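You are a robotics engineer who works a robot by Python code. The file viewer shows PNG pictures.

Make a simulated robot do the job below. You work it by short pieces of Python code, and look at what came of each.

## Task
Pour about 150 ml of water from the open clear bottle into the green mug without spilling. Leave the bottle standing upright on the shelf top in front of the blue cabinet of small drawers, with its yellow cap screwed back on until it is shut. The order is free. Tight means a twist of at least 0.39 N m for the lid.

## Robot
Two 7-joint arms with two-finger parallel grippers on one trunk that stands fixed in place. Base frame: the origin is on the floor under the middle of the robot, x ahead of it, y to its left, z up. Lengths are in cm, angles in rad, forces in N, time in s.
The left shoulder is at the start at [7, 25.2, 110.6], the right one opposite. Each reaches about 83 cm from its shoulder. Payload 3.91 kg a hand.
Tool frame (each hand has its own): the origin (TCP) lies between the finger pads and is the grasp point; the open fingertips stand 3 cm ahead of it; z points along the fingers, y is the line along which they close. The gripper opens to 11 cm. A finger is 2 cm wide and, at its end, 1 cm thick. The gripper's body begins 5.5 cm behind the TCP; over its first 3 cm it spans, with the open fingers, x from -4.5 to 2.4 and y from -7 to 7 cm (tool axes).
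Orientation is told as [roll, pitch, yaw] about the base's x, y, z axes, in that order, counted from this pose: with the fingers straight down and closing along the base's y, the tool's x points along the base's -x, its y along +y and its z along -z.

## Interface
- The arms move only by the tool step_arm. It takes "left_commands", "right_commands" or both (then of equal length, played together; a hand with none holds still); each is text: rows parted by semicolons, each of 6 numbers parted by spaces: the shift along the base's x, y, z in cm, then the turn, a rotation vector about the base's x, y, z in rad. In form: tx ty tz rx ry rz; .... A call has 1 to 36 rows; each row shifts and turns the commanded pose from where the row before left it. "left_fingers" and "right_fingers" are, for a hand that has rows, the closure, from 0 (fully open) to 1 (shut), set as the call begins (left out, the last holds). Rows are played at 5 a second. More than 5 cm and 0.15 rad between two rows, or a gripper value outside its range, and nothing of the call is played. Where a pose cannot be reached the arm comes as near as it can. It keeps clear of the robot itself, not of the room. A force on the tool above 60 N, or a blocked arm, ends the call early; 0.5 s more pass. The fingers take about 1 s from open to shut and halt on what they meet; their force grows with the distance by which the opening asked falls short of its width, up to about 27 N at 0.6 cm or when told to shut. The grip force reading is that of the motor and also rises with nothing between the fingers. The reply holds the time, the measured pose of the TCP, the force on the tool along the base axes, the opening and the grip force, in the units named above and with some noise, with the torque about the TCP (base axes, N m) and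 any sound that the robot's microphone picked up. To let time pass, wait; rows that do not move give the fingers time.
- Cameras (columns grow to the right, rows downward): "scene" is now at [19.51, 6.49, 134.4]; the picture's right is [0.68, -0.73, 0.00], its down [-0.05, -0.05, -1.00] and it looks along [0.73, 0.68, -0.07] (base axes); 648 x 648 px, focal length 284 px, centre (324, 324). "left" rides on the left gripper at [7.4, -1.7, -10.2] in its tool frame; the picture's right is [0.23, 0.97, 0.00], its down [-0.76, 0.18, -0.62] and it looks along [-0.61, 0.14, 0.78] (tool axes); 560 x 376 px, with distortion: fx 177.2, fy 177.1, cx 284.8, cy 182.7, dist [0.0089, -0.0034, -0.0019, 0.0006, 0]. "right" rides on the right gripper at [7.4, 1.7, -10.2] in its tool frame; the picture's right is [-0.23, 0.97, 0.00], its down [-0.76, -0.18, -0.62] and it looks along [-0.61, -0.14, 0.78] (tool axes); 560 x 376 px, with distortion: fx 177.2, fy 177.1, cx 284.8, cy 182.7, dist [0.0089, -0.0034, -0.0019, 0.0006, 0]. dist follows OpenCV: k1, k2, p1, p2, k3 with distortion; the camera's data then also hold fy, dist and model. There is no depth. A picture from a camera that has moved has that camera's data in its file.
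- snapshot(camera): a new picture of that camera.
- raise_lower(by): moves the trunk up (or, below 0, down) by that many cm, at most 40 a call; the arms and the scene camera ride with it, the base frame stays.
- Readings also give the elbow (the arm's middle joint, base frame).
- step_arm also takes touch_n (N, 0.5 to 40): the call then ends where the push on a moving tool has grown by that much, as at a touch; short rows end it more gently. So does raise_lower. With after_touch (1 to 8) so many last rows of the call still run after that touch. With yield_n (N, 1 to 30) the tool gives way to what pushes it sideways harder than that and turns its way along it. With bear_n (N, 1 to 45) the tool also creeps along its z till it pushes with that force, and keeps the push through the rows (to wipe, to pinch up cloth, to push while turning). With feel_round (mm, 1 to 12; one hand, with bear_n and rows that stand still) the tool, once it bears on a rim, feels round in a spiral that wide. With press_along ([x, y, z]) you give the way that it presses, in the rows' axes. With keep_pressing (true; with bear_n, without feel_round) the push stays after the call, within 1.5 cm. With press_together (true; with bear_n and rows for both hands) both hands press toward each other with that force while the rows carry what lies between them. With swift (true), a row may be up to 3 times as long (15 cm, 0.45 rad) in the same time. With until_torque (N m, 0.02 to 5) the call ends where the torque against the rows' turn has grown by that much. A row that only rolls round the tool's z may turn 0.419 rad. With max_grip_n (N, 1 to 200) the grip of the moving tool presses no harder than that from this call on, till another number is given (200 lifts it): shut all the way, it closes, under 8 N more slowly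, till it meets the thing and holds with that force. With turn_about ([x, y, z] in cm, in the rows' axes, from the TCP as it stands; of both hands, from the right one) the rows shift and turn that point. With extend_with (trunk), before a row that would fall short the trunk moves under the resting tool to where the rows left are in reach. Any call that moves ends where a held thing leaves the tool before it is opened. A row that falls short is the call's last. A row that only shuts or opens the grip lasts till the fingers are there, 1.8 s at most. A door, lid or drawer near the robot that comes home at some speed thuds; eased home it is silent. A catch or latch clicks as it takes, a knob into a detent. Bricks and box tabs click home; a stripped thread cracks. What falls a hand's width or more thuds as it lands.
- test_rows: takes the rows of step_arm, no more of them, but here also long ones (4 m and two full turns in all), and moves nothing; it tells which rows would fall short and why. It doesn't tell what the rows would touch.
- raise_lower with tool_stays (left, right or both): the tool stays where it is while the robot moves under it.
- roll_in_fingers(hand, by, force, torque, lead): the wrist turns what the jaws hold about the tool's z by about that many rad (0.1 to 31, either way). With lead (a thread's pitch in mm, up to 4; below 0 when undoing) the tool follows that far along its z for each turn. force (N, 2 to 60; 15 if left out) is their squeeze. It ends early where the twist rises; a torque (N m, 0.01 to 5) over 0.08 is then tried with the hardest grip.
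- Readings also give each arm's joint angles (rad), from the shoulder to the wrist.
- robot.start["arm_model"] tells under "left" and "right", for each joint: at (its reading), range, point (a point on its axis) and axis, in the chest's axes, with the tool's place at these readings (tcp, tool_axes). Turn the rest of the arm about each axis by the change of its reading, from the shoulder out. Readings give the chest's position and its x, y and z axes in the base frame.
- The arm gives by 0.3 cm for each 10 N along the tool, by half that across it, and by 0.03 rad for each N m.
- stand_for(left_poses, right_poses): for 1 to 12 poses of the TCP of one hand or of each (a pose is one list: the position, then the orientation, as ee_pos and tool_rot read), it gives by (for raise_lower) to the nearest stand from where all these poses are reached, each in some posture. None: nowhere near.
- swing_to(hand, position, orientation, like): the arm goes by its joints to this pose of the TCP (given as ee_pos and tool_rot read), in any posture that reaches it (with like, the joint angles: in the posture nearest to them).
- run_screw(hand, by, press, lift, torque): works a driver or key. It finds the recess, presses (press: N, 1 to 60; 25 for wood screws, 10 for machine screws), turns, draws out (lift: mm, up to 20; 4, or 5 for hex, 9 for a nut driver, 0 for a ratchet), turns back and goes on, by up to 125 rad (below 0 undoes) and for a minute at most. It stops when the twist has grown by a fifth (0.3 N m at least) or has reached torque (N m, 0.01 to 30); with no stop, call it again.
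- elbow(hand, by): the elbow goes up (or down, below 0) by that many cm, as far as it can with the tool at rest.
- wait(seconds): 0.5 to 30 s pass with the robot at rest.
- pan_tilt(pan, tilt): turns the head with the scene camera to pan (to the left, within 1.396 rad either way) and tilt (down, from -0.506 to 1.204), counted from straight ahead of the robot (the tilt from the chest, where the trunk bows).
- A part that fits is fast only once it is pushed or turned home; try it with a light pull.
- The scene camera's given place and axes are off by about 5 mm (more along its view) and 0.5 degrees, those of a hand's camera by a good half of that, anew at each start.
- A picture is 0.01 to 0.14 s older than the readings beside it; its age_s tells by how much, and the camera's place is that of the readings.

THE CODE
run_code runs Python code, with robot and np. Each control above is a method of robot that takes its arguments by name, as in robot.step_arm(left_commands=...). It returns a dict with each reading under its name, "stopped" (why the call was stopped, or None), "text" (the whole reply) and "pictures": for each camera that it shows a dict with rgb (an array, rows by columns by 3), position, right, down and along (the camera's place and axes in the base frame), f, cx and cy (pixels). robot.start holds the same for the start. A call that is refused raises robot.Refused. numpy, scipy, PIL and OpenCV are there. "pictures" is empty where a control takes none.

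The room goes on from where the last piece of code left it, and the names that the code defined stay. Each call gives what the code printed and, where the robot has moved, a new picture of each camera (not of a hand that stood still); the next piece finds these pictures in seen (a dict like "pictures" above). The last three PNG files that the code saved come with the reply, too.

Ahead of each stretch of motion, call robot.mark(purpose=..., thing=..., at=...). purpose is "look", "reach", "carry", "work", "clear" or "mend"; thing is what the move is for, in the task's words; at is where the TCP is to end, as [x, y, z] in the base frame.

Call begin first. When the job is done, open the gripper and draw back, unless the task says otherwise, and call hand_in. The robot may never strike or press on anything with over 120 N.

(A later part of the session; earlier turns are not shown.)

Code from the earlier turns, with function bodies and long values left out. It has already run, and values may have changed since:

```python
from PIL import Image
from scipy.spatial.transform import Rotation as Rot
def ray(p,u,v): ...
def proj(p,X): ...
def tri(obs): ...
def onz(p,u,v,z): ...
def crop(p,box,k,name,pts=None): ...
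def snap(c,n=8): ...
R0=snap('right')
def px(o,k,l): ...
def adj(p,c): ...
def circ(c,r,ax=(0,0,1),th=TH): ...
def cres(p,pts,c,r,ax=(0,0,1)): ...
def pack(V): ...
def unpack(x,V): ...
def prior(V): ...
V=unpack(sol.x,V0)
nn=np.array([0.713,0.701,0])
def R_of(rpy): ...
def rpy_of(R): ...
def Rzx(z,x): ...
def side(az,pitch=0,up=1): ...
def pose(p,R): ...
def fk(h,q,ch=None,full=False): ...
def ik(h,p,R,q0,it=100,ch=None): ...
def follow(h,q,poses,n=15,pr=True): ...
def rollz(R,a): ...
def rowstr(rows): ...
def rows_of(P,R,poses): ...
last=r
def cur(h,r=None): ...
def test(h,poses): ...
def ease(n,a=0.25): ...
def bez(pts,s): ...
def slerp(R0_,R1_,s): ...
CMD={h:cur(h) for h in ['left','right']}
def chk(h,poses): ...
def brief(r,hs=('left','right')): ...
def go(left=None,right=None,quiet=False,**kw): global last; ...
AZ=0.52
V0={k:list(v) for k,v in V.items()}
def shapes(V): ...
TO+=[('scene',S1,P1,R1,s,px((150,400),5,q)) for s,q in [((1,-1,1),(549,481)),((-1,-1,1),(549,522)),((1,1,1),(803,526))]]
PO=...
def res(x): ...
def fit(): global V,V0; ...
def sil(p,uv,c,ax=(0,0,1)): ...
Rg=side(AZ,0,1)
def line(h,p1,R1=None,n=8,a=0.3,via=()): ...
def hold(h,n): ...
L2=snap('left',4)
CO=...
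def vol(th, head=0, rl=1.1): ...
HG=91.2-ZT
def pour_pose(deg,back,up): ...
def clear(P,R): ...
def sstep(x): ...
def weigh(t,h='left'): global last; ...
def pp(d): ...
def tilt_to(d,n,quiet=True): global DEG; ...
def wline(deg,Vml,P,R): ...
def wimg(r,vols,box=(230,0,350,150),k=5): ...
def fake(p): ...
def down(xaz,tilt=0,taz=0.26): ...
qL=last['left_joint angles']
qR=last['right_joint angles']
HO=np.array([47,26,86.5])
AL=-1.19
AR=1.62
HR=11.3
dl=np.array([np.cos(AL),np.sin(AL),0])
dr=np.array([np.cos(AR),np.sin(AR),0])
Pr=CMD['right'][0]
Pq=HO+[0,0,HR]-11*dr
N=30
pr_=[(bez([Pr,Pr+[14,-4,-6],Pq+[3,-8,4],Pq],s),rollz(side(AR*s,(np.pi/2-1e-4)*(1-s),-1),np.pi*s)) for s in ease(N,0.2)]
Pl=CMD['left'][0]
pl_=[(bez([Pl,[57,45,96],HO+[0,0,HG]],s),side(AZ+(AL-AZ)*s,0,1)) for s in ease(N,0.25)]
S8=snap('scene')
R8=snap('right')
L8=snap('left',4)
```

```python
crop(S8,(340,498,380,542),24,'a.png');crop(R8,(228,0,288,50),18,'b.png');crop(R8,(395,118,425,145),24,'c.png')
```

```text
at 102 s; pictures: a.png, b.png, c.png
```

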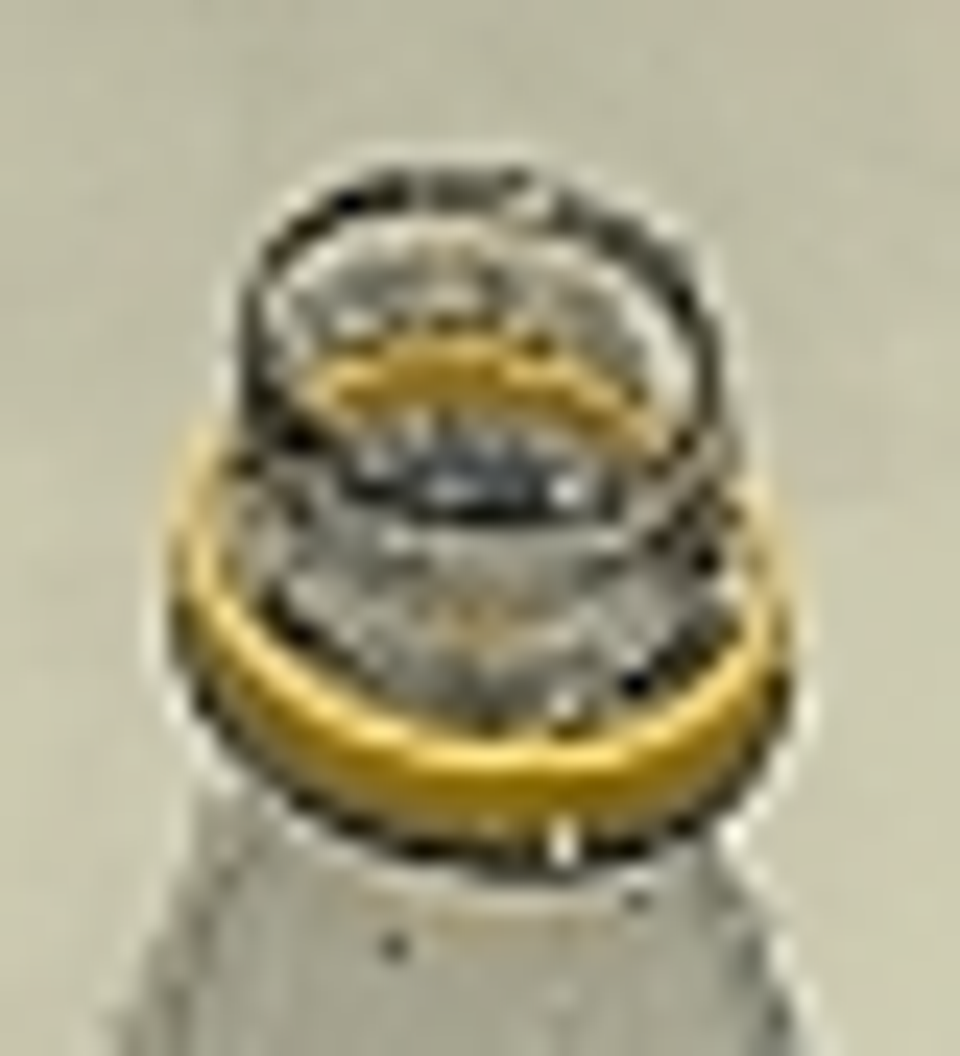

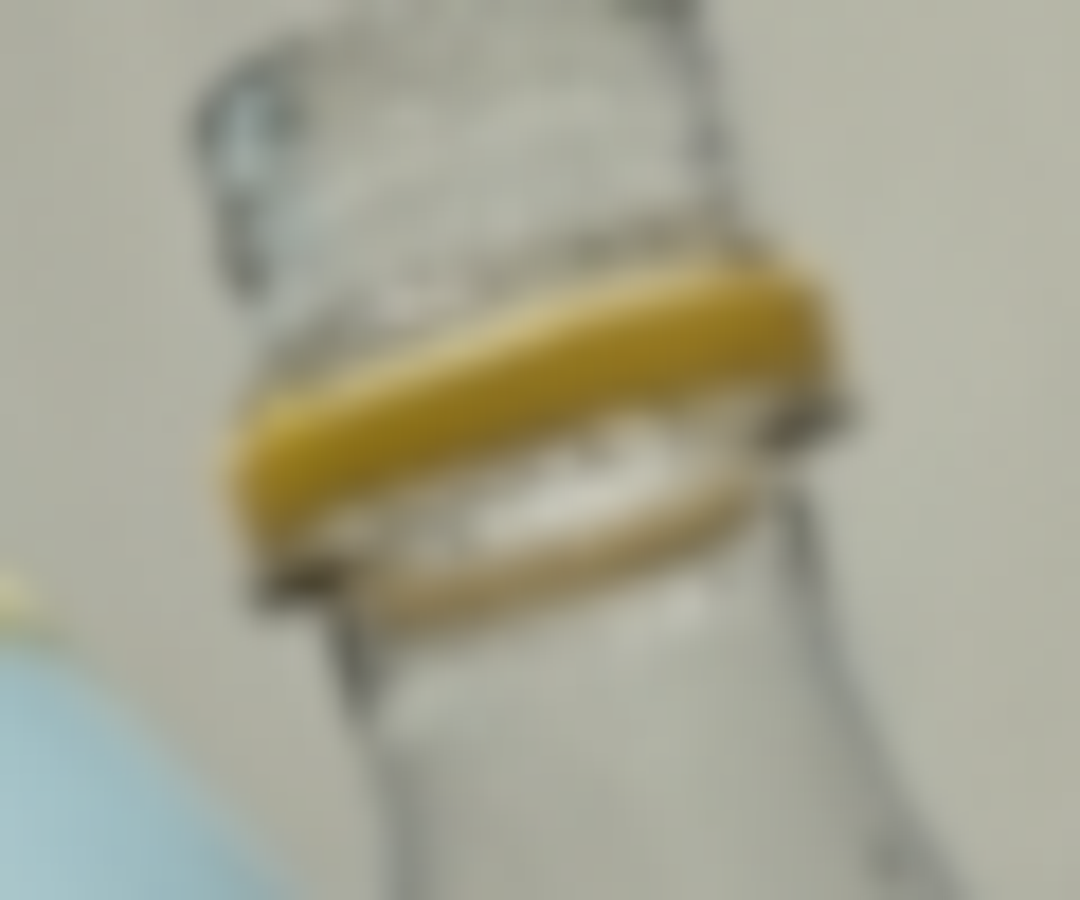

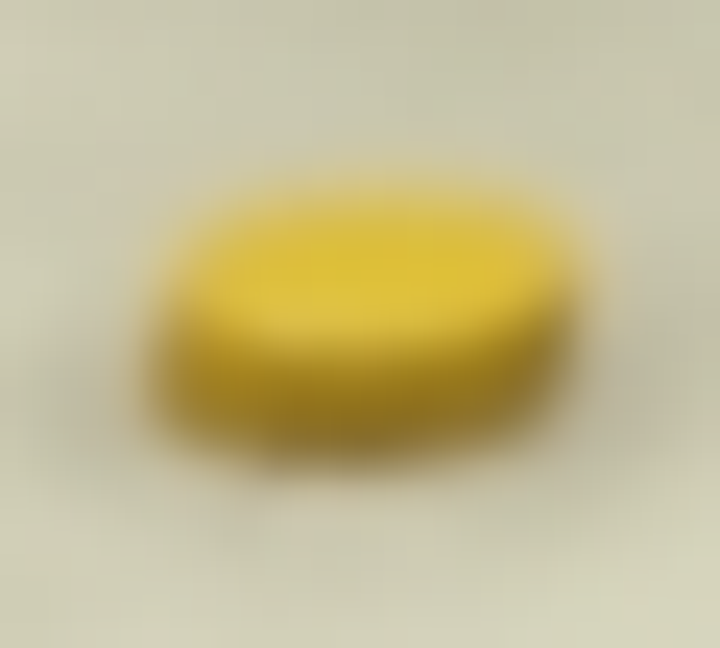

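```python
P8,R8l=cur('left');P8r,R8r=cur('right')
for i,o in enumerate(CO):
    if o[1] is L2 and o[2]=='lab1': CO[i]=(o[0],o[1],o[2],o[3][:7])
CO2=[('left',L8,'lab1',px((220,60),6,[(125,345),(180,408),(280,467),(420,516),(560,545),(680,546),(750,520),(200,252),(300,246),(450,271),(600,322),(720,390)])),
('scene',S8,'lab1',px((260,470),6,[(465,775),(510,825),(570,852),(630,857),(690,838),(738,790),(490,600),(540,571),(590,563),(650,575),(700,610)])),
('right',R8,'lab1',px((150,0),4,[(435,530),(490,537),(550,526),(605,502),(440,490),(500,460),(570,445)])),
('right',R8,'lab0',px((150,0),4,[(600,667),(625,653),(648,632)])),
('right',R8,'bbase',px((150,0),4,[(530,800),(570,818),(620,810),(660,785)])),
('scene',S8,'wat',px((260,470),6,[(480,765),(510,735),(550,716),(600,710),(650,722),(690,748),(720,785)])),
('scene',S8,'lip',px((340,498),24,[(255,330),(285,245),(370,195),(470,186),(590,218),(680,295),(712,385),(680,470),(590,520),(480,522),(370,490),(285,430)])),
('scene',S8,'rtop',px((340,498),24,[(192,540),(215,625),(300,700),(400,748),(530,765),(650,745),(740,685),(772,600)])),
('right',R8,'rtop',px((228,0),18,[(240,440),(340,385),(480,325),(620,280),(740,265),(805,285)])),
]
V0.update(off=[0,0,0],tl=[0,0],H=[21.45],lr=[1.2],rt=[20.3],rtr=[1.5],w2=[7.6])
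PO+=[('right',R8,'cap',px((395,118),24,(375,268))),('right',R8,'g0',px((150,0),4,(1080,298))),('right',R8,'g1',px((150,0),4,(1113,143))),('right',R8,'g3',px((150,0),4,(940,18))),('right',R8,'g6',px((150,0),4,(783,416)))]
k=(5.55-(11.01-9.89)/2)/5.55
TO+=[('right',R8,P8r,R8r,s,px((150,0),4,q)) for s,q in [((1,-k,1),(272,642)),((-1,-k,1),(308,708)),((1,k,1),(765,540)),((-1,k,1),(767,628))]]
TO+=[('scene',S8,P8r,R8r,s,px((260,470),6,q)) for s,q in [((1,k,1),(1056,725)),((-1,k,1),(1056,820))]]
Pg=np.array([61.84,54.98,91.2])
def bshapes(V,b,ax):
    return dict(lab0=(b+ax*V['l0'][0],V['br'][0],ax),lab1=(b+ax*V['l1'][0],V['br'][0],ax),bbase=(b+ax*.4,V['bbr'][0],ax),wat=(b+ax*V['w2'][0],V['wr'][0],(0,0,1)),lip=(b+ax*V['H'][0],V['lr'][0],ax),rtop=(b+ax*V['rt'][0],V['rtr'][0],ax))
def bpose(V):
    c=Rg.T@(np.array([*V['bot'],Pg[2]])-Pg);c[1]=0
    ax=R8l@np.array([1,*V['tl']]);ax/=np.linalg.norm(ax)
    return P8+R8l@(c+V['off'])-ax*(Pg[2]-V['zt'][0]),ax
res1=res
def res(x):
    V=unpack(x,V0);sh=bshapes(V,*bpose(V));r=[res1(x),V['off']/0.06,V['tl']/[0.005,0.02]]
    for c,p,s,pts in CO2: r.append(cres(adj(p,V[c]),pts,*sh[s])/0.5)
    return np.concatenate(r)
sol=fit();print(bpose(V),P8);print(res(sol.x)[-75:])
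print('poured by level',np.pi*V['wr'][0]**2*(V['wh'][0]-V['w2'][0]))
```

```text
81.22636608587743
zt [84.009] [0.087]
mug [48.493 81.271] [0.082 0.141]
mh [9.475] [0.055]
mr [3.765] [0.032]
mrb [3.683] [0.067]
bot [61.813 55.004] [0.054 0.039]
br [3.225] [0.02]
l0 [6.491] [0.079]
l1 [11.212] [0.077]
rh [20.086] [0.105]
rr [1.597] [0.064]
bbr [3.037] [0.066]
cap [70.715 42.491 85.251] [0.117 0.112 0.118]
scene [-0.25   0.055 -0.445 -0.003  0.001 -0.004] [0.116 0.169 0.104 0.002 0.002 0.002]
left [ 0.121 -0.069  0.06  -0.008  0.004  0.002] [0.04  0.036 0.068 0.001 0.001 0.002]
right [ 0.397 -0.345  0.34   0.002  0.005 -0.006] [0.032 0.052 0.091 0.002 0.001 0.002]
wh [12.71] [0.078]
wr [3.093] [0.021]
tip [0.942 5.6   2.945] [0.022 0.038 0.048]
off [-0.118  0.022  0.142] [0.034 0.03  0.077]
tl [-0.001 -0.011] [0.003 0.004]
H [21.241] [0.096]
lr [1.216] [0.024]
rt [20.231] [0.09]
rtr [1.554] [0.039]
w2 [7.625] [0.104]
(array([47.239, 26.   , 86.67 ]), array([-0.004,  0.007,  1.   ])) [47.18 26.18 93.98]
[-1.969  0.367  2.371 -0.289 -0.529  0.155  0.823  0.565 -0.446 -0.063  0.027 -1.24  -0.556 -0.049 -0.309 -0.062  0.604  2.045  1.407 -0.287 -1.028
 -0.859  0.271 -1.244 -1.422 -0.761  0.307  0.197  0.053  0.693  0.933  0.216  0.871  0.802  0.567 -0.489 -1.131 -1.531 -0.203  0.708 -0.216 -0.127
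 -0.885 -1.328 -1.336 -0.121  1.35   2.118  2.049 -0.285  0.385  0.367  0.101 -0.134 -0.559 -0.297  0.364  0.352 -0.215 -0.251  0.196 -0.255  0.589
  0.007  0.019 -0.072  0.306  0.469 -0.374  0.112  0.507 -0.245 -0.571  0.804  1.462]
poured by level 152.87878299807997
at 102 s; pictures: none, as the robot has not moved
```

```python
PR=np.array([47.2,26.1,97.6])
robot.mark(purpose='reach',thing='open clear bottle',at=[float(v) for v in PR])
r=go(right=line('right',PR,side(AR,0,1),8))
R9=snap('right',4)
sh=bshapes(V,*bpose(V));Ra=adj(R9,V['right'])
crop(R9,(130,0,430,250),4,'a.png',np.concatenate([proj(Ra,circ(*sh[s]))[::5] for s in ('lab1','rtop','lab0')]))
P,R=cur('right');b,ax=bpose(V);print(R.T@(b+ax*(P[2]-b[2])-P), r['left_ee_pos'])
```

```text
t 103.8 stopped None
   right_ee_pos: [47.14, 26.07, 97.44]
   right_tool_rot: [1.502, 1.569, -0.02]
   right_contact_force: [0.3, 0.6, -0.3]
   right_ft_torque: [-0.01, 0.04, 0.0]
   right_grip_width: 9.89
   right_gripper_force: 0.1
   right_joint angles: [1.44, -0.08, -1.122, 1.339, 1.913, -0.51, 2.091]
   right_elbow: [34.26, -19.81, 91.8]
   right joints allow a turn about the tool's z of: [1.396, -5.061]
   chest position: [5.33, 0.06, 111.55]
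[-0.     0.053  0.003] [47.18, 26.2, 93.98]
at 104 s; pictures: scene, right, left, a.png
```

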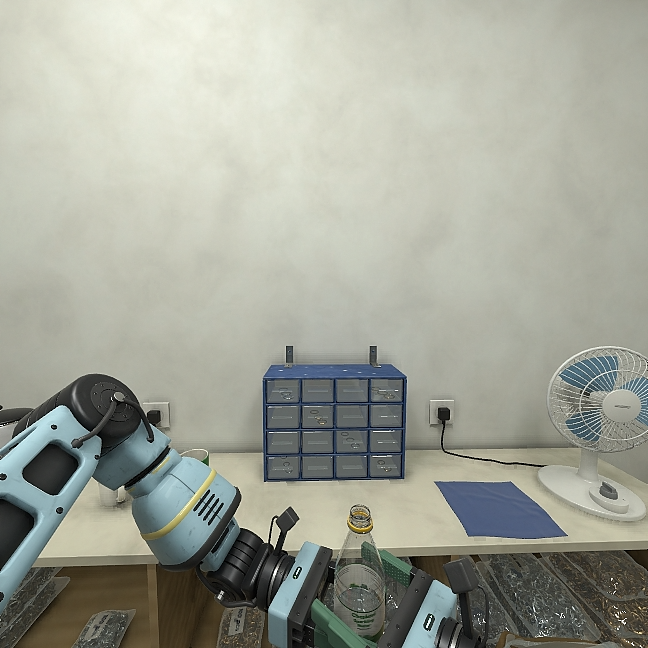

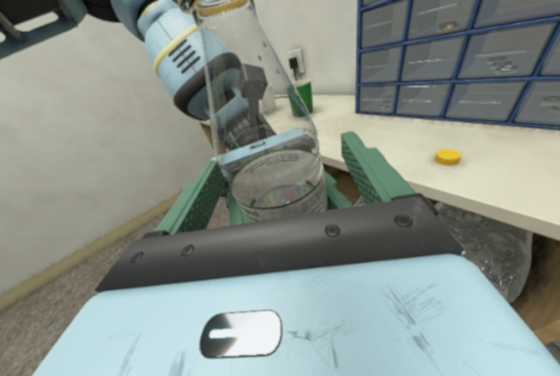

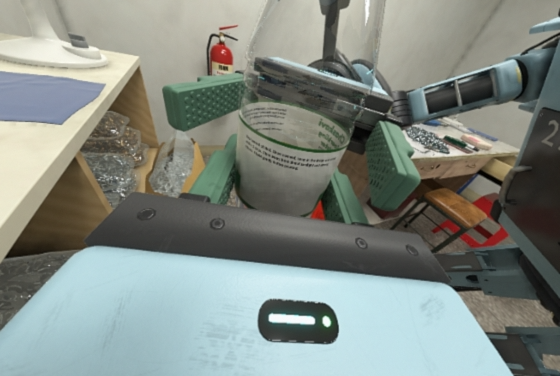

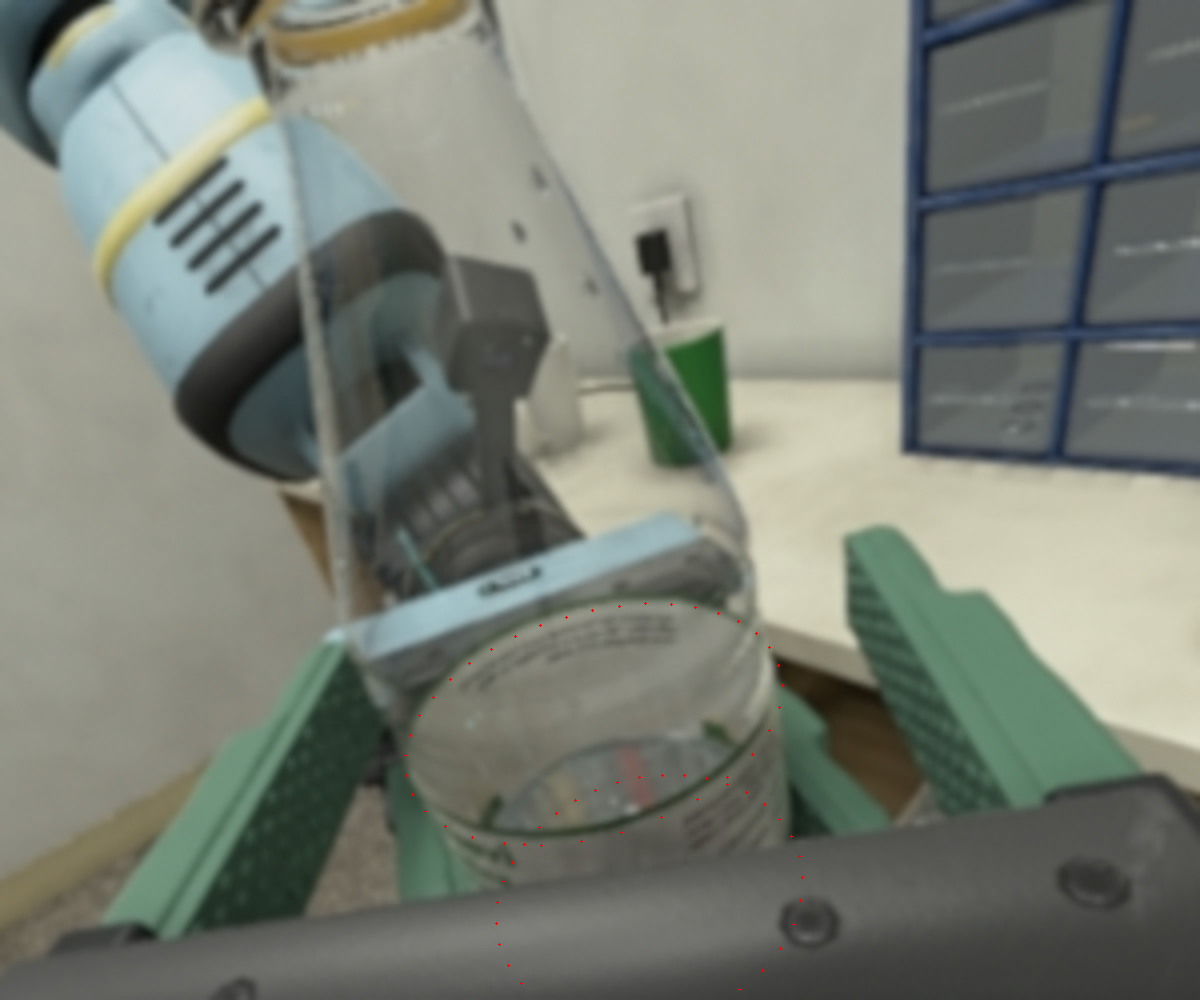

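```python
r=go(right=hold('right',1),right_fingers=1,max_grip_n=200)
print(r['left_contact_force'],r.get('left_mean force'),r['left_grip_width'],r['left_gripper_force'])
qL=last['left_joint angles']
Pback=HO+[0,0,HG]-9*dl+[0,0,1]
qb=follow('left',qL,[(Pback,side(AL,0,1))])
CAP=np.array([70.7,42.5,84.0]);TI=0.23;CAZ=0.265
Rc=down(CAZ,TI,CAZ)
Pc=CAP+[0,0,0.35]-3*Rc[:,2];Pcp=Pc+[-0.5,-0.15,6]
qc,e=ik('left',Pcp,Rc,[-0.75,2.45,0.8,0.9,-1.2,1.1,0.4]);print(qc,e)
for s in np.linspace(0,1,11):
    P,R,pts,_=fk('left',qb+(qc-qb)*s,None,True)
    f=np.array([[x,y,z] for x in(-1,1) for y in(-5.5,5.5) for z in(3,-2)]+[[x,y,-5.5] for x in(-4.5,2.4) for y in(-7,7)])@R.T+P
    print(round(s,1),P,R[:,2],'dist bottle axis',np.hypot(*(f-PR)[:,:2].T).min().round(1),'minz',f[:,2].min().round(1))
q=follow('left',qc,[(Pc,Rc)])
Rzz=lambda a: Rot.from_rotvec([0,0,a]).as_matrix()
NK=np.array([47.15,26.15,107.9])
q=follow('left',q,[(NK-3*(Rzz(a)@Rc)[:,2],Rzz(a)@Rc) for a in np.arange(2.0,-5,-0.7)])
```

```text
t 104.9 stopped None
   right_ee_pos: [47.15, 26.07, 97.42]
   right_tool_rot: [1.146, 1.569, -0.377]
   right_contact_force: [-1.3, 0.0, 0.2]
   right_mean force: [-0.45, 0.01, 0.17]
   right_ft_torque: [0.0, 0.01, -0.03]
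   right_grip_width: 5.82
   right_gripper_force: 26.7
   right_joint angles: [1.44, -0.08, -1.121, 1.339, 1.913, -0.511, 2.091]
   right_elbow: [34.21, -19.88, 92.0]
   right joints allow a turn about the tool's z of: [1.396, -5.061]
   chest position: [5.34, 0.06, 111.55]
[0.9, 0.1, -1.9] [0.73, 0.2, -2.31] 5.97 17.6
[43.655 34.355 94.8  ] [-0.196  2.052 -0.182  1.873 -2.315 -1.197  0.467] 0.0 elbow [ 19.  55. 120.]
[-0.781  2.52   0.931  0.887 -1.187  1.155  0.437] 2.37524325652663e-06
0.0 [43.655 34.355 94.8  ] [ 0.372 -0.928  0.   ] dist bottle axis 8.0 minz 90.3
0.1 [50.559 36.7   93.362] [ 0.536 -0.826 -0.176] dist bottle axis 5.0 minz 89.4
0.2 [56.95  39.529 92.878] [ 0.676 -0.67  -0.308] dist bottle axis 10.8 minz 89.3
0.3 [62.48  42.442 93.146] [ 0.777 -0.483 -0.403] dist bottle axis 14.6 minz 89.9
0.4 [66.9   45.079 93.82 ] [ 0.831 -0.289 -0.475] dist bottle axis 18.7 minz 90.2
0.5 [70.085 47.13  94.521] [ 0.833 -0.108 -0.543] dist bottle axis 22.0 minz 90.7
0.6 [72.026 48.336 94.935] [ 0.785  0.04  -0.618] dist bottle axis 23.6 minz 91.0
0.7 [72.8   48.497 94.9  ] [ 0.693  0.14  -0.708] dist bottle axis 24.1 minz 91.0
0.8 [72.54  47.496 94.446] [ 0.562  0.178 -0.807] dist bottle axis 23.5 minz 90.7
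0.9 [71.398 45.332 93.789] [ 0.402  0.15  -0.903] dist bottle axis 22.2 minz 90.2
1.0 [69.54  42.171 93.271] [ 0.22   0.06  -0.974] dist bottle axis 20.3 minz 90.1
[70.04  42.321 87.271] [-0.928  2.534  1.01   0.821 -1.247  1.09   0.425] 0.0 elbow [ 36.  42. 113.]
[ 47.588  25.624 110.821] [-0.134  2.566  0.812  1.679 -0.869  1.624  3.002] 0.01 elbow [ 26.  42. 133.]
[ 47.146  25.466 110.821] [-0.253  2.447  1.076  1.806 -1.115  1.703  2.501] 0.0 elbow [ 27.  45. 129.]
[ 46.706  25.629 110.821] [-0.25   2.349  1.14   1.931 -1.221  1.629  1.872] 0.0 elbow [ 25.  47. 128.]
[ 46.475  26.038 110.821] [-0.294  2.225  1.228  1.995 -1.261  1.561  1.177] 0.0 elbow [ 24.  50. 125.]
[ 46.562  26.499 110.821] [-0.371  2.14   1.315  1.967 -1.202  1.526  0.416] 0.0 elbow [ 23.  52. 123.]
[ 46.925  26.796 110.821] [-0.468  2.135  1.394  1.861 -1.093  1.576 -0.356] 0.0 elbow [ 24.  52. 121.]
[ 47.394  26.789 110.821] [-0.558  2.202  1.463  1.727 -1.02   1.712 -1.081] 0.0 elbow [ 27.  50. 121.]
[ 47.748  26.482 110.821] [-0.604  2.299  1.49   1.627 -1.017  1.862 -1.762] 0.0 elbow [ 29.  48. 121.]
[ 47.821  26.019 110.821] [-0.566  2.382  1.429  1.609 -1.055  1.935 -2.435] 0.0 elbow [ 30.  46. 123.]
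[ 47.579  25.617 110.821] [-0.637  2.406  1.553  1.682 -1.202  2.007 -3.002] 0.048 elbow [ 31.  45. 121.]
at 105 s; pictures: scene, right, left
```

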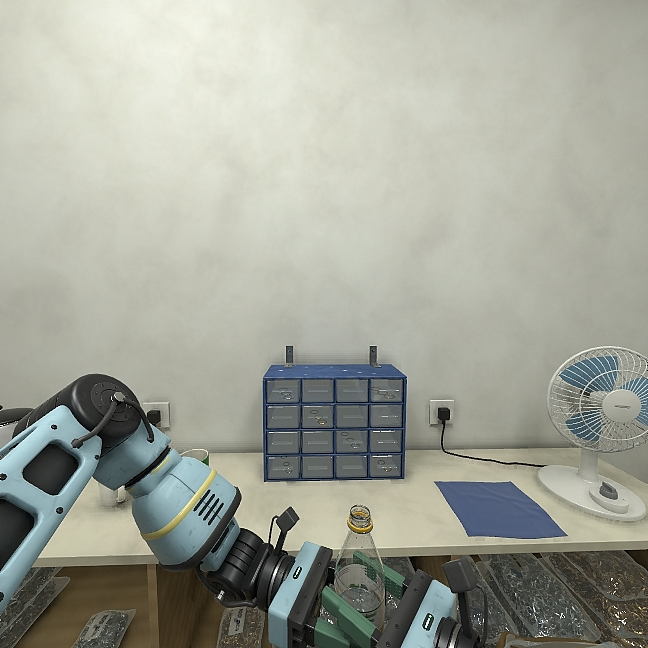

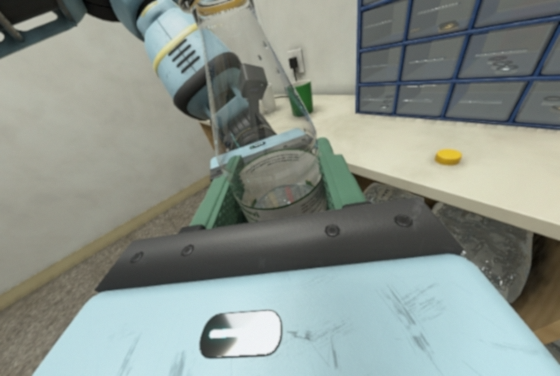

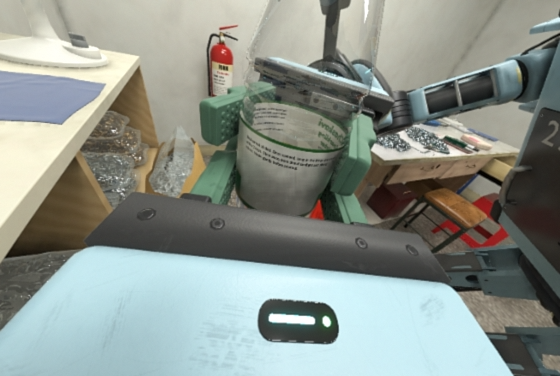

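```python
La_=seen['left']
r=go(right=hold('right',2),right_fingers=1,max_grip_n=18)
print(r['left_contact_force'],r.get('left_mean force'),r['left_grip_width'],r['left_gripper_force'])
Lb_=snap('left',2)
Image.fromarray(np.hstack([np.array(Image.fromarray(p['rgb']).crop((210,0,400,220)).resize((380,440),Image.BICUBIC)) for p in [L2,L8,La_,Lb_]])).save('a.png')
```

```text
t 105.4 stopped None
   right_ee_pos: [47.17, 26.04, 97.43]
   right_tool_rot: [1.306, 1.569, -0.214]
   right_contact_force: [-2.0, 1.2, 0.7]
   right_mean force: [-1.39, 0.06, 0.04]
   right_ft_torque: [0.03, 0.04, -0.02]
   right_grip_width: 5.89
   right_gripper_force: 17.9
   right_joint angles: [1.44, -0.08, -1.121, 1.339, 1.913, -0.513, 2.091]
   right_elbow: [34.12, -19.82, 91.65]
   right joints allow a turn about the tool's z of: [1.396, -5.061]
   chest position: [5.34, 0.06, 111.55]
[1.8, -0.5, -2.6] [1.82, -0.49, -2.54] 6.02 18.4
at 105 s; pictures: scene, right, left, a.png
```

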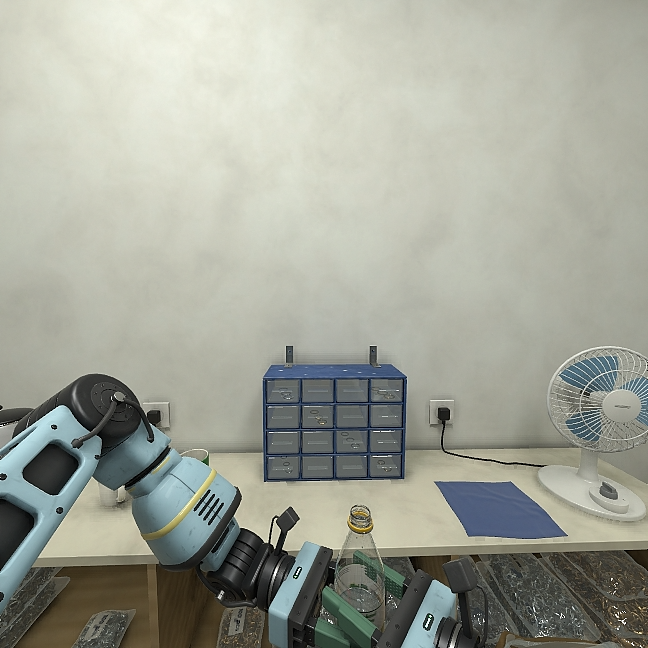

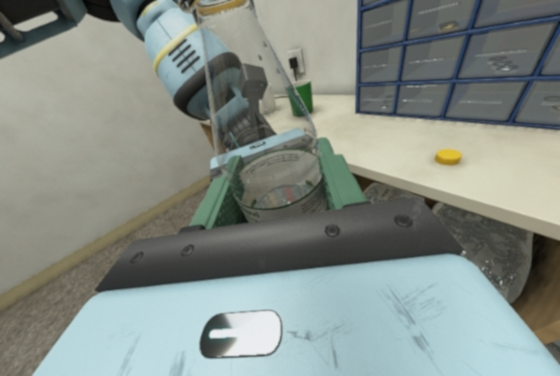

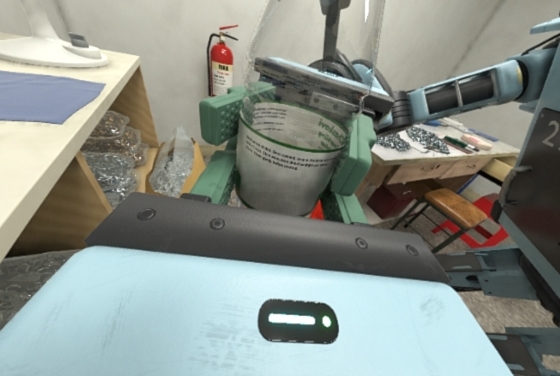

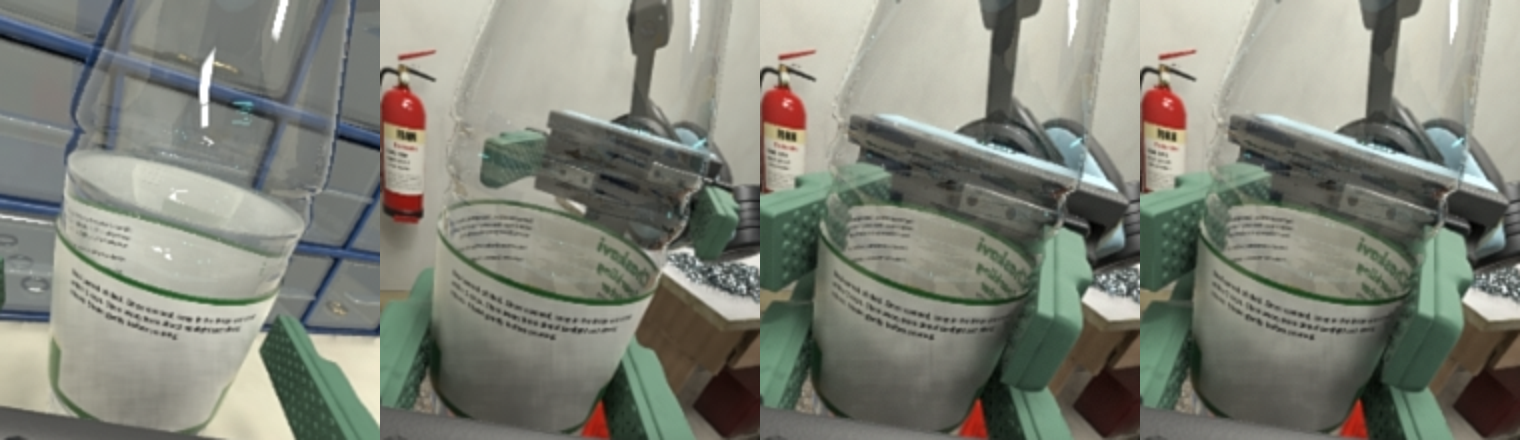

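```python
qL=last['left_joint angles']
Pl=CMD['left'][0];Pv=np.array([46,40.5,97.]);Rv=side(-1.05,0.15,1)
pb=[(bez([Pl,Pl-10*dl,Pv],s),slerp(side(AL,0,1),Rv,max(0,(s-0.35)/0.65))) for s in ease(8,0.25)]
qb=follow('left',qL,pb,n=2);chk('left',pb)
for s in np.linspace(0,1,11):
    P,R,pts,_=fk('left',qb+(qc-qb)*s,None,True)
    f=np.array([[x,y,z] for x in(-1,1) for y in(-5.5,5.5) for z in(3,-2)]+[[x,y,-5.5] for x in(-4.5,2.4) for y in(-7,7)]+[[10.5,-2,-11]])@R.T+P
    print(round(s,1),P,R[:,2],'dist bottle axis',np.hypot(*(f-PR)[:,:2].T).min().round(1),'minz',f[:,2].min().round(1),'cab',(95-(f@nn).max()).round(1))
```

```text
[46.573 27.11  93.812] [-0.432  2.133  0.107  1.932 -2.158 -1.048  0.351] 0.0 elbow [ 23.  53. 119.]
[45.785 29.499 93.924] [-0.371  2.1    0.029  1.91  -2.216 -1.092  0.393] 0.0 elbow [ 22.  54. 119.]
[45.191 31.977 94.189] [-0.309  2.075 -0.05   1.877 -2.267 -1.144  0.438] 0.0 elbow [ 21.  54. 119.]
[44.892 34.267 94.6  ] [-0.204  2.066 -0.159  1.868 -2.287 -1.145  0.473] 0.0 elbow [ 19.  55. 120.]
[44.888 36.37  95.158] [-0.117  2.077 -0.255  1.854 -2.291 -1.151  0.505] 0.0 elbow [ 19.  55. 121.]
[45.179 38.287 95.864] [-0.051  2.1   -0.329  1.833 -2.285 -1.158  0.536] 0.0 elbow [ 18.  54. 123.]
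[45.694 39.853 96.624] [-0.009  2.126 -0.375  1.811 -2.275 -1.161  0.568] 0.0 elbow [ 18.  54. 124.]
[46.  40.5 97. ] [ 0.006  2.139 -0.391  1.8   -2.27  -1.161  0.583] 0.0 elbow [ 18.  54. 124.]
left 8 max 2.56 0.048 every row is in reach
0.0 [46.  40.5 97. ] [ 0.492 -0.858 -0.149] dist bottle axis 10.0 minz 93.4 cab 25.5
0.1 [52.596 42.854 96.516] [ 0.636 -0.72  -0.279] dist bottle axis 11.3 minz 93.0 cab 19.7
0.2 [58.605 45.271 96.793] [ 0.752 -0.548 -0.365] dist bottle axis 16.4 minz 93.3 cab 14.8
0.3 [63.747 47.462 97.513] [ 0.831 -0.363 -0.422] dist bottle axis 18.9 minz 93.9 cab 10.0
0.4 [67.831 49.201 98.282] [ 0.865 -0.181 -0.467] dist bottle axis 22.1 minz 94.4 cab 5.9
0.5 [70.763 50.304 98.726] [ 0.854 -0.018 -0.52 ] dist bottle axis 24.7 minz 94.7 cab 3.0
0.6 [72.535 50.612 98.579] [ 0.799  0.112 -0.591] dist bottle axis 25.6 minz 94.5 cab 1.6
0.7 [73.198 49.986 97.756] [ 0.703  0.192 -0.685] dist bottle axis 25.4 minz 93.8 cab 1.9
0.8 [72.84  48.337 96.374] [ 0.571  0.212 -0.793] dist bottle axis 24.4 minz 92.5 cab 3.7
0.9 [71.572 45.676 94.738] [ 0.408  0.167 -0.898] dist bottle axis 22.6 minz 91.1 cab 7.1
1.0 [69.533 42.169 93.269] [ 0.22   0.06  -0.974] dist bottle axis 20.3 minz 90.1 cab 8.2
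at 105 s; pictures: scene
```

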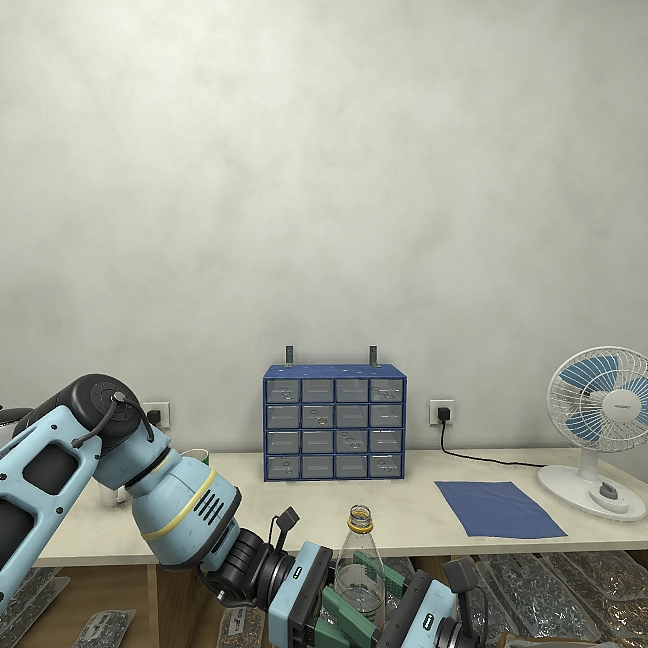

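```python
def swingchk(qb,qc,w=5.5):
  for s in np.linspace(0,1,11):
    P,R,pts,_=fk('left',qb+(qc-qb)*s,None,True)
    f=np.array([[x,y,z] for x in(-1,1) for y in(-w,w) for z in(3,-2)]+[[x,y,-5.5] for x in(-4.5,2.4) for y in(-7,7)]+[[10.5,-2,-11]])@R.T+P
    print(round(s,1),P,R[:,2],'bottle',np.hypot(*(f-PR)[:,:2].T).min().round(1),'minz',f[:,2].min().round(1),'cab',(95-(f@nn).max()).round(1))
Pv=np.array([45.3,38,96.]);Rv=side(-1.08,0.12,1)
pb=[(bez([Pl,Pl-9*dl,Pv],s),slerp(side(AL,0,1),Rv,max(0,(s-0.4)/0.6))) for s in ease(7,0.25)]
qb=follow('left',qL,pb,n=2,pr=False)
Pm=np.array([64,41,94.5])
qm=follow('left',qc,[(Pm,Rc)])
swingchk(qb,qm)
```

```text
[64.  41.  94.5] [-0.523  2.424  0.668  1.289 -1.15   1.03   0.612] 0.0 elbow [ 31.  46. 122.]
0.0 [45.3 38.  96. ] [ 0.468 -0.876 -0.12 ] bottle 8.4 minz 92.2 cab 27.7
0.1 [50.763 39.793 95.244] [ 0.603 -0.759 -0.245] bottle 7.9 minz 91.9 cab 23.1
0.2 [55.639 41.825 94.953] [ 0.71  -0.613 -0.346] bottle 11.9 minz 92.1 cab 19.2
0.3 [59.745 43.834 94.976] [ 0.781 -0.451 -0.431] bottle 14.6 minz 92.2 cab 15.6
0.4 [62.963 45.571 95.129] [ 0.812 -0.29  -0.507] bottle 16.9 minz 92.1 cab 11.9
0.5 [65.243 46.808 95.241] [ 0.8   -0.143 -0.582] bottle 18.5 minz 92.0 cab 9.3
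0.6 [66.592 47.356 95.204] [ 0.748 -0.022 -0.663] bottle 19.0 minz 91.9 cab 8.1
0.7 [67.058 47.073 94.994] [ 0.66   0.063 -0.749] bottle 18.9 minz 91.6 cab 8.3
0.8 [66.718 45.888 94.687] [ 0.539  0.105 -0.836] bottle 18.1 minz 91.3 cab 9.9
0.9 [65.663 43.822 94.448] [ 0.39   0.103 -0.915] bottle 16.6 minz 91.2 cab 12.2
1.0 [64.  41.  94.5] [ 0.22   0.06  -0.974] bottle 14.8 minz 91.4 cab 12.9
at 105 s; pictures: none, as the robot has not moved
```

```python
robot.mark(purpose='clear',thing='open clear bottle',at=[float(v) for v in Pv])
r=go(left=hold('left',2)+pb,left_fingers=0.23)
print('right',r['right_contact_force'],r['right_grip_width'],r['right_gripper_force'])
swingchk(np.array(r['left_joint angles']),qm,5.3)
```

```text
t 108.0 stopped None
   left_ee_pos: [45.19, 38.14, 95.92]
   left_tool_rot: [0.008, 1.455, 2.066]
   left_contact_force: [-0.6, -0.4, -0.1]
   left_ft_torque: [0.03, -0.03, -0.01]
   left_grip_width: 8.49
   left_gripper_force: 0.1
   left_joint angles: [-0.045, 2.119, -0.339, 1.845, -2.264, -1.148, 0.525]
   left_elbow: [17.81, 54.09, 123.08]
   left joints allow a turn about the tool's z of: [4.014, -2.618]
   chest position: [5.35, 0.06, 111.54]
right [0.0, 0.7, 0.6] 6.01 18.5
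0.0 [45.332 38.153 95.987] [ 0.466 -0.877 -0.117] bottle 8.5 minz 92.2 cab 27.5
0.1 [50.812 39.872 95.208] [ 0.601 -0.762 -0.242] bottle 8.1 minz 91.9 cab 23.0
0.2 [55.709 41.844 94.899] [ 0.709 -0.616 -0.344] bottle 12.1 minz 92.0 cab 19.1
0.3 [59.835 43.81  94.907] [ 0.781 -0.455 -0.428] bottle 14.6 minz 92.1 cab 15.8
0.4 [63.068 45.519 95.048] [ 0.812 -0.294 -0.504] bottle 16.9 minz 92.0 cab 12.0
0.5 [65.354 46.744 95.154] [ 0.801 -0.146 -0.58 ] bottle 18.5 minz 92.0 cab 9.5
0.6 [66.698 47.291 95.115] [ 0.75  -0.024 -0.661] bottle 19.1 minz 91.8 cab 8.3
0.7 [67.15  47.017 94.909] [ 0.661  0.061 -0.748] bottle 18.9 minz 91.6 cab 8.4
0.8 [66.787 45.848 94.613] [ 0.54   0.104 -0.835] bottle 18.1 minz 91.3 cab 10.0
0.9 [65.703 43.8   94.394] [ 0.391  0.102 -0.915] bottle 16.7 minz 91.1 cab 12.2
1.0 [64.007 41.001 94.477] [ 0.22   0.06  -0.974] bottle 14.8 minz 91.3 cab 12.9
at 108 s; pictures: scene, right, left
```

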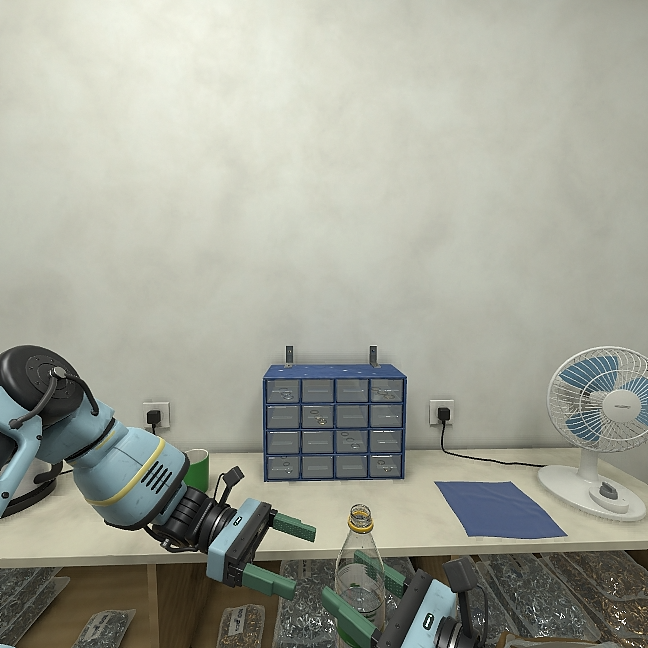

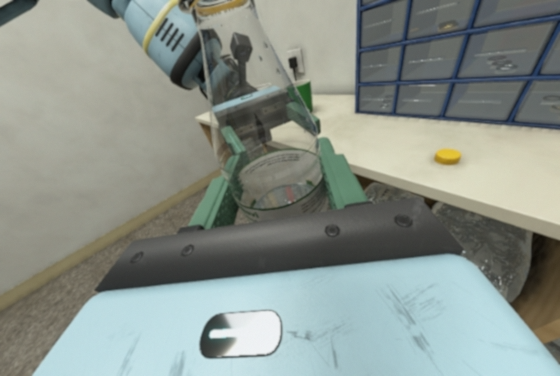

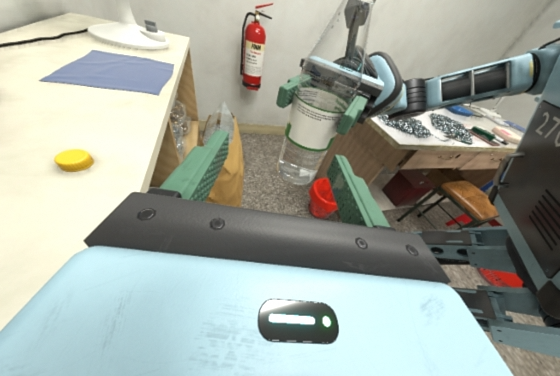

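```python
L10=snap('left');S10=snap('scene');R10=snap('right',4);P10,R10l=cur('left')
robot.mark(purpose='reach',thing='yellow cap',at=[float(v) for v in Pc])
r=robot.swing_to(hand='left',position=[float(v) for v in Pm],orientation=[float(v) for v in rpy_of(Rc)],like=[float(v) for v in qm]);last=r;brief(r)
CMD['left']=(Pm,Rc) if not r['stopped'] else cur('left')
L11=snap('left');S11=snap('scene',4);R11=snap('right',4)
crop(L10,(45,140,105,180),16,'a.png');crop(R10,(425,140,475,175),18,'b.png')
u,v=proj(adj(L11,V['left']),V['cap'])[0].astype(int);print(u-25,v-25);crop(L11,(u-25,v-25,u+25,v+25),18,'c.png')
```

```text
t 111.9 stopped None
   left_ee_pos: [64.02, 40.98, 94.55]
   left_tool_rot: [-0.002, 0.232, -2.879]
   left_contact_force: [-0.9, 0.6, 0.4]
   left_ft_torque: [-0.01, 0.01, -0.02]
   left_grip_width: 8.49
   left_gripper_force: 0.1
   left_joint angles: [-0.543, 2.407, 0.712, 1.29, -1.19, 1.051, 0.623]
   left_elbow: [30.56, 45.98, 121.67]
   right_ee_pos: [47.19, 26.16, 97.37]
   right_tool_rot: [0.433, 1.57, -1.09]
   right_contact_force: [0.3, -0.1, 0.6]
   right_ft_torque: [0.04, -0.01, 0.02]
   right_grip_width: 6.01
   right_gripper_force: 17.4
   right_joint angles: [1.443, -0.079, -1.121, 1.339, 1.911, -0.511, 2.094]
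   right_elbow: [34.45, -19.85, 91.79]
   chest position: [5.34, 0.07, 111.51]
270 53
at 112 s; pictures: scene, right, left, a.png, b.png, c.png
```

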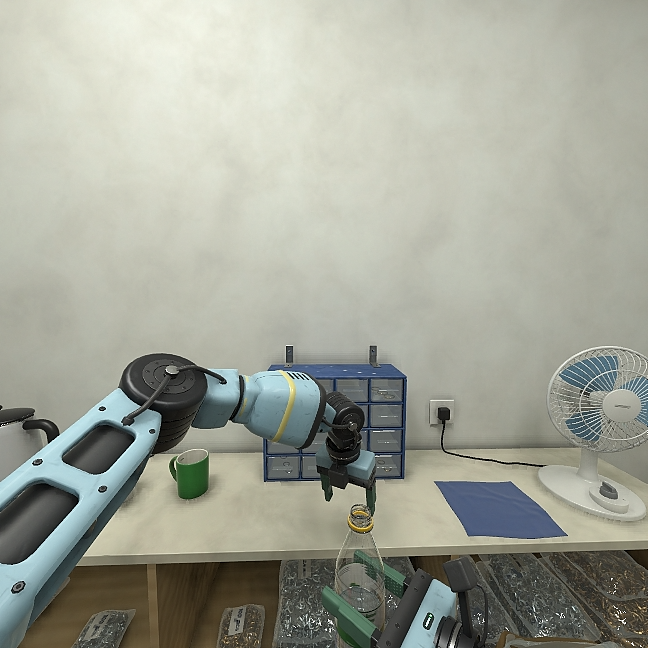

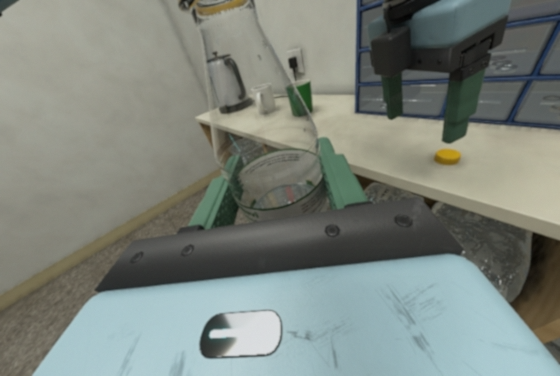

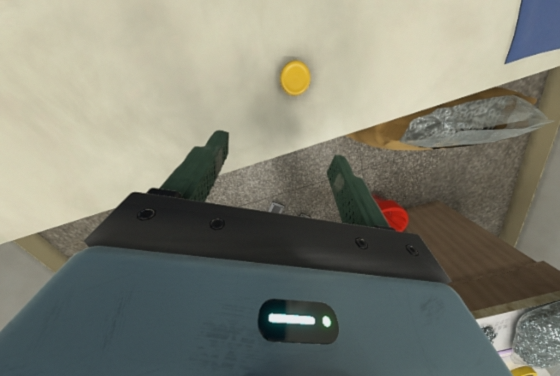

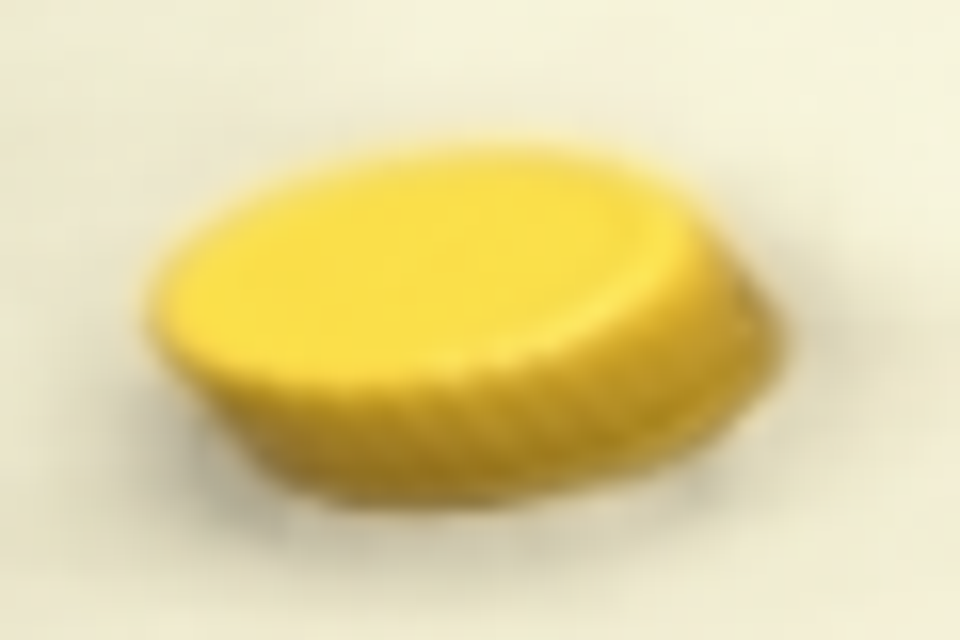

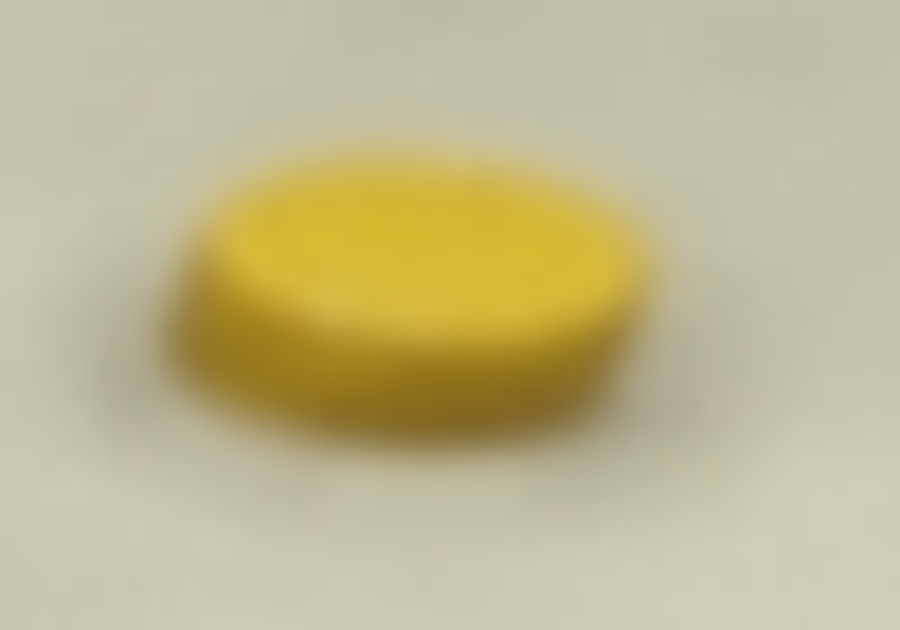

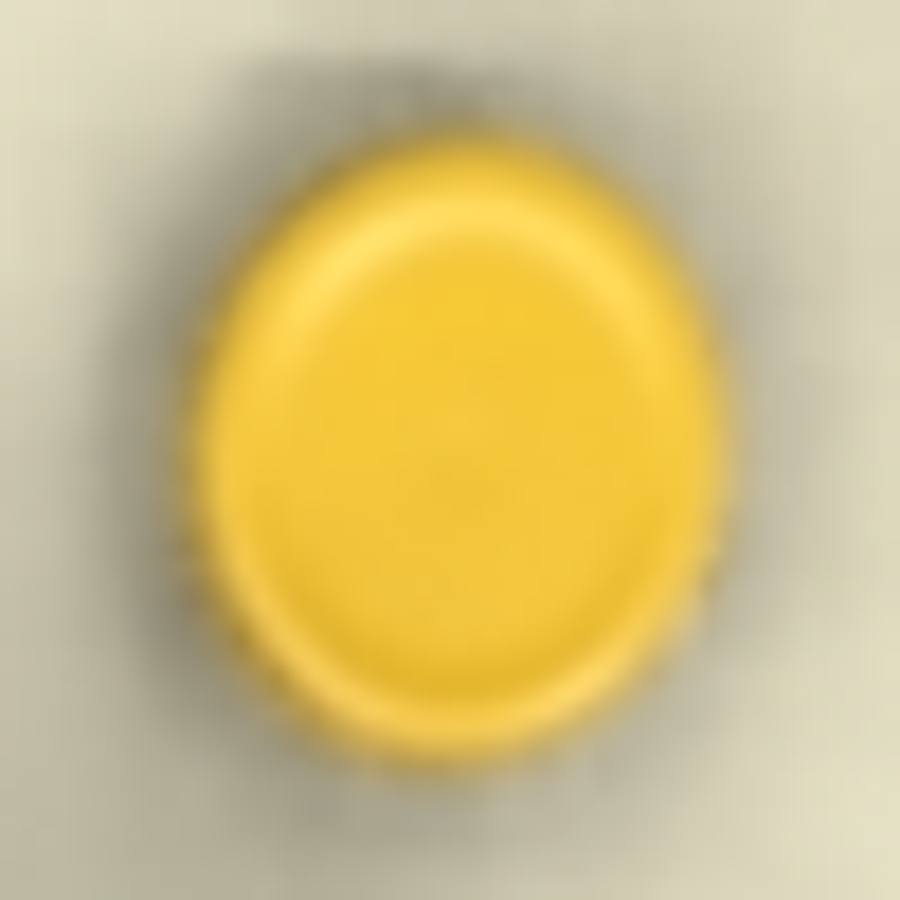

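```python
CO+=[('left',L10,'ctop',px((45,140),16,[(146,315),(200,238),(320,172),(480,142),(620,160),(698,222),(660,295),(550,358),(400,392),(260,388),(180,362)])),
('left',L10,'cbot',px((45,140),16,[(270,480),(340,508),(460,513),(600,488),(710,440),(785,350)])),
('right',R10,'ctop',px((425,140),18,[(200,235),(260,172),(390,145),(550,175),(645,260),(590,325),(460,350),(300,322)])),
('right',R10,'cbot',px((425,140),18,[(170,360),(260,422),(420,452),(560,432)])),
('left',L11,'ctop',px((270,53),18,[(190,480),(228,630),(320,738),(450,775),(590,730),(690,615),(728,470)])),
('left',L11,'cbot',px((270,53),18,[(240,270),(330,172),(460,127),(590,168),(680,275)]))]
_sh2=shapes
def shapes(V):
    d=_sh2(V);d['ctop']=(V['cap'],V['cr'][0]-0.03);d['cbot']=([*V['cap'][:2],V['zt'][0]],V['cr'][0]);return d
V0['cr']=[1.55]
sol=fit()
```

```text
96.31494318155265
zt [84.099] [0.048]
mug [48.493 81.18 ] [0.056 0.106]
mh [9.432] [0.041]
mr [3.76] [0.03]
mrb [3.692] [0.062]
bot [61.819 54.999] [0.048 0.031]
br [3.219] [0.019]
l0 [6.408] [0.06]
l1 [11.127] [0.055]
rh [19.991] [0.086]
rr [1.587] [0.061]
bbr [3.094] [0.053]
cap [70.762 42.449 85.237] [0.042 0.032 0.041]
scene [-0.268  0.074 -0.429 -0.003  0.002 -0.004] [0.112 0.162 0.098 0.002 0.002 0.002]
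left [ 0.131 -0.081  0.074 -0.008  0.003  0.002] [0.03  0.032 0.054 0.001 0.001 0.001]
right [ 0.391 -0.348  0.361  0.002  0.005 -0.005] [0.031 0.05  0.079 0.002 0.001 0.001]
wh [12.624] [0.054]
wr [3.089] [0.021]
tip [0.944 5.597 2.957] [0.021 0.035 0.045]
off [-0.115  0.022  0.138] [0.03  0.028 0.067]
tl [-0.001 -0.011] [0.003 0.003]
H [21.154] [0.079]
lr [1.215] [0.023]
rt [20.136] [0.07]
rtr [1.546] [0.037]
w2 [7.545] [0.09]
cr [1.582] [0.016]
at 112 s; pictures: none, as the robot has not moved
```

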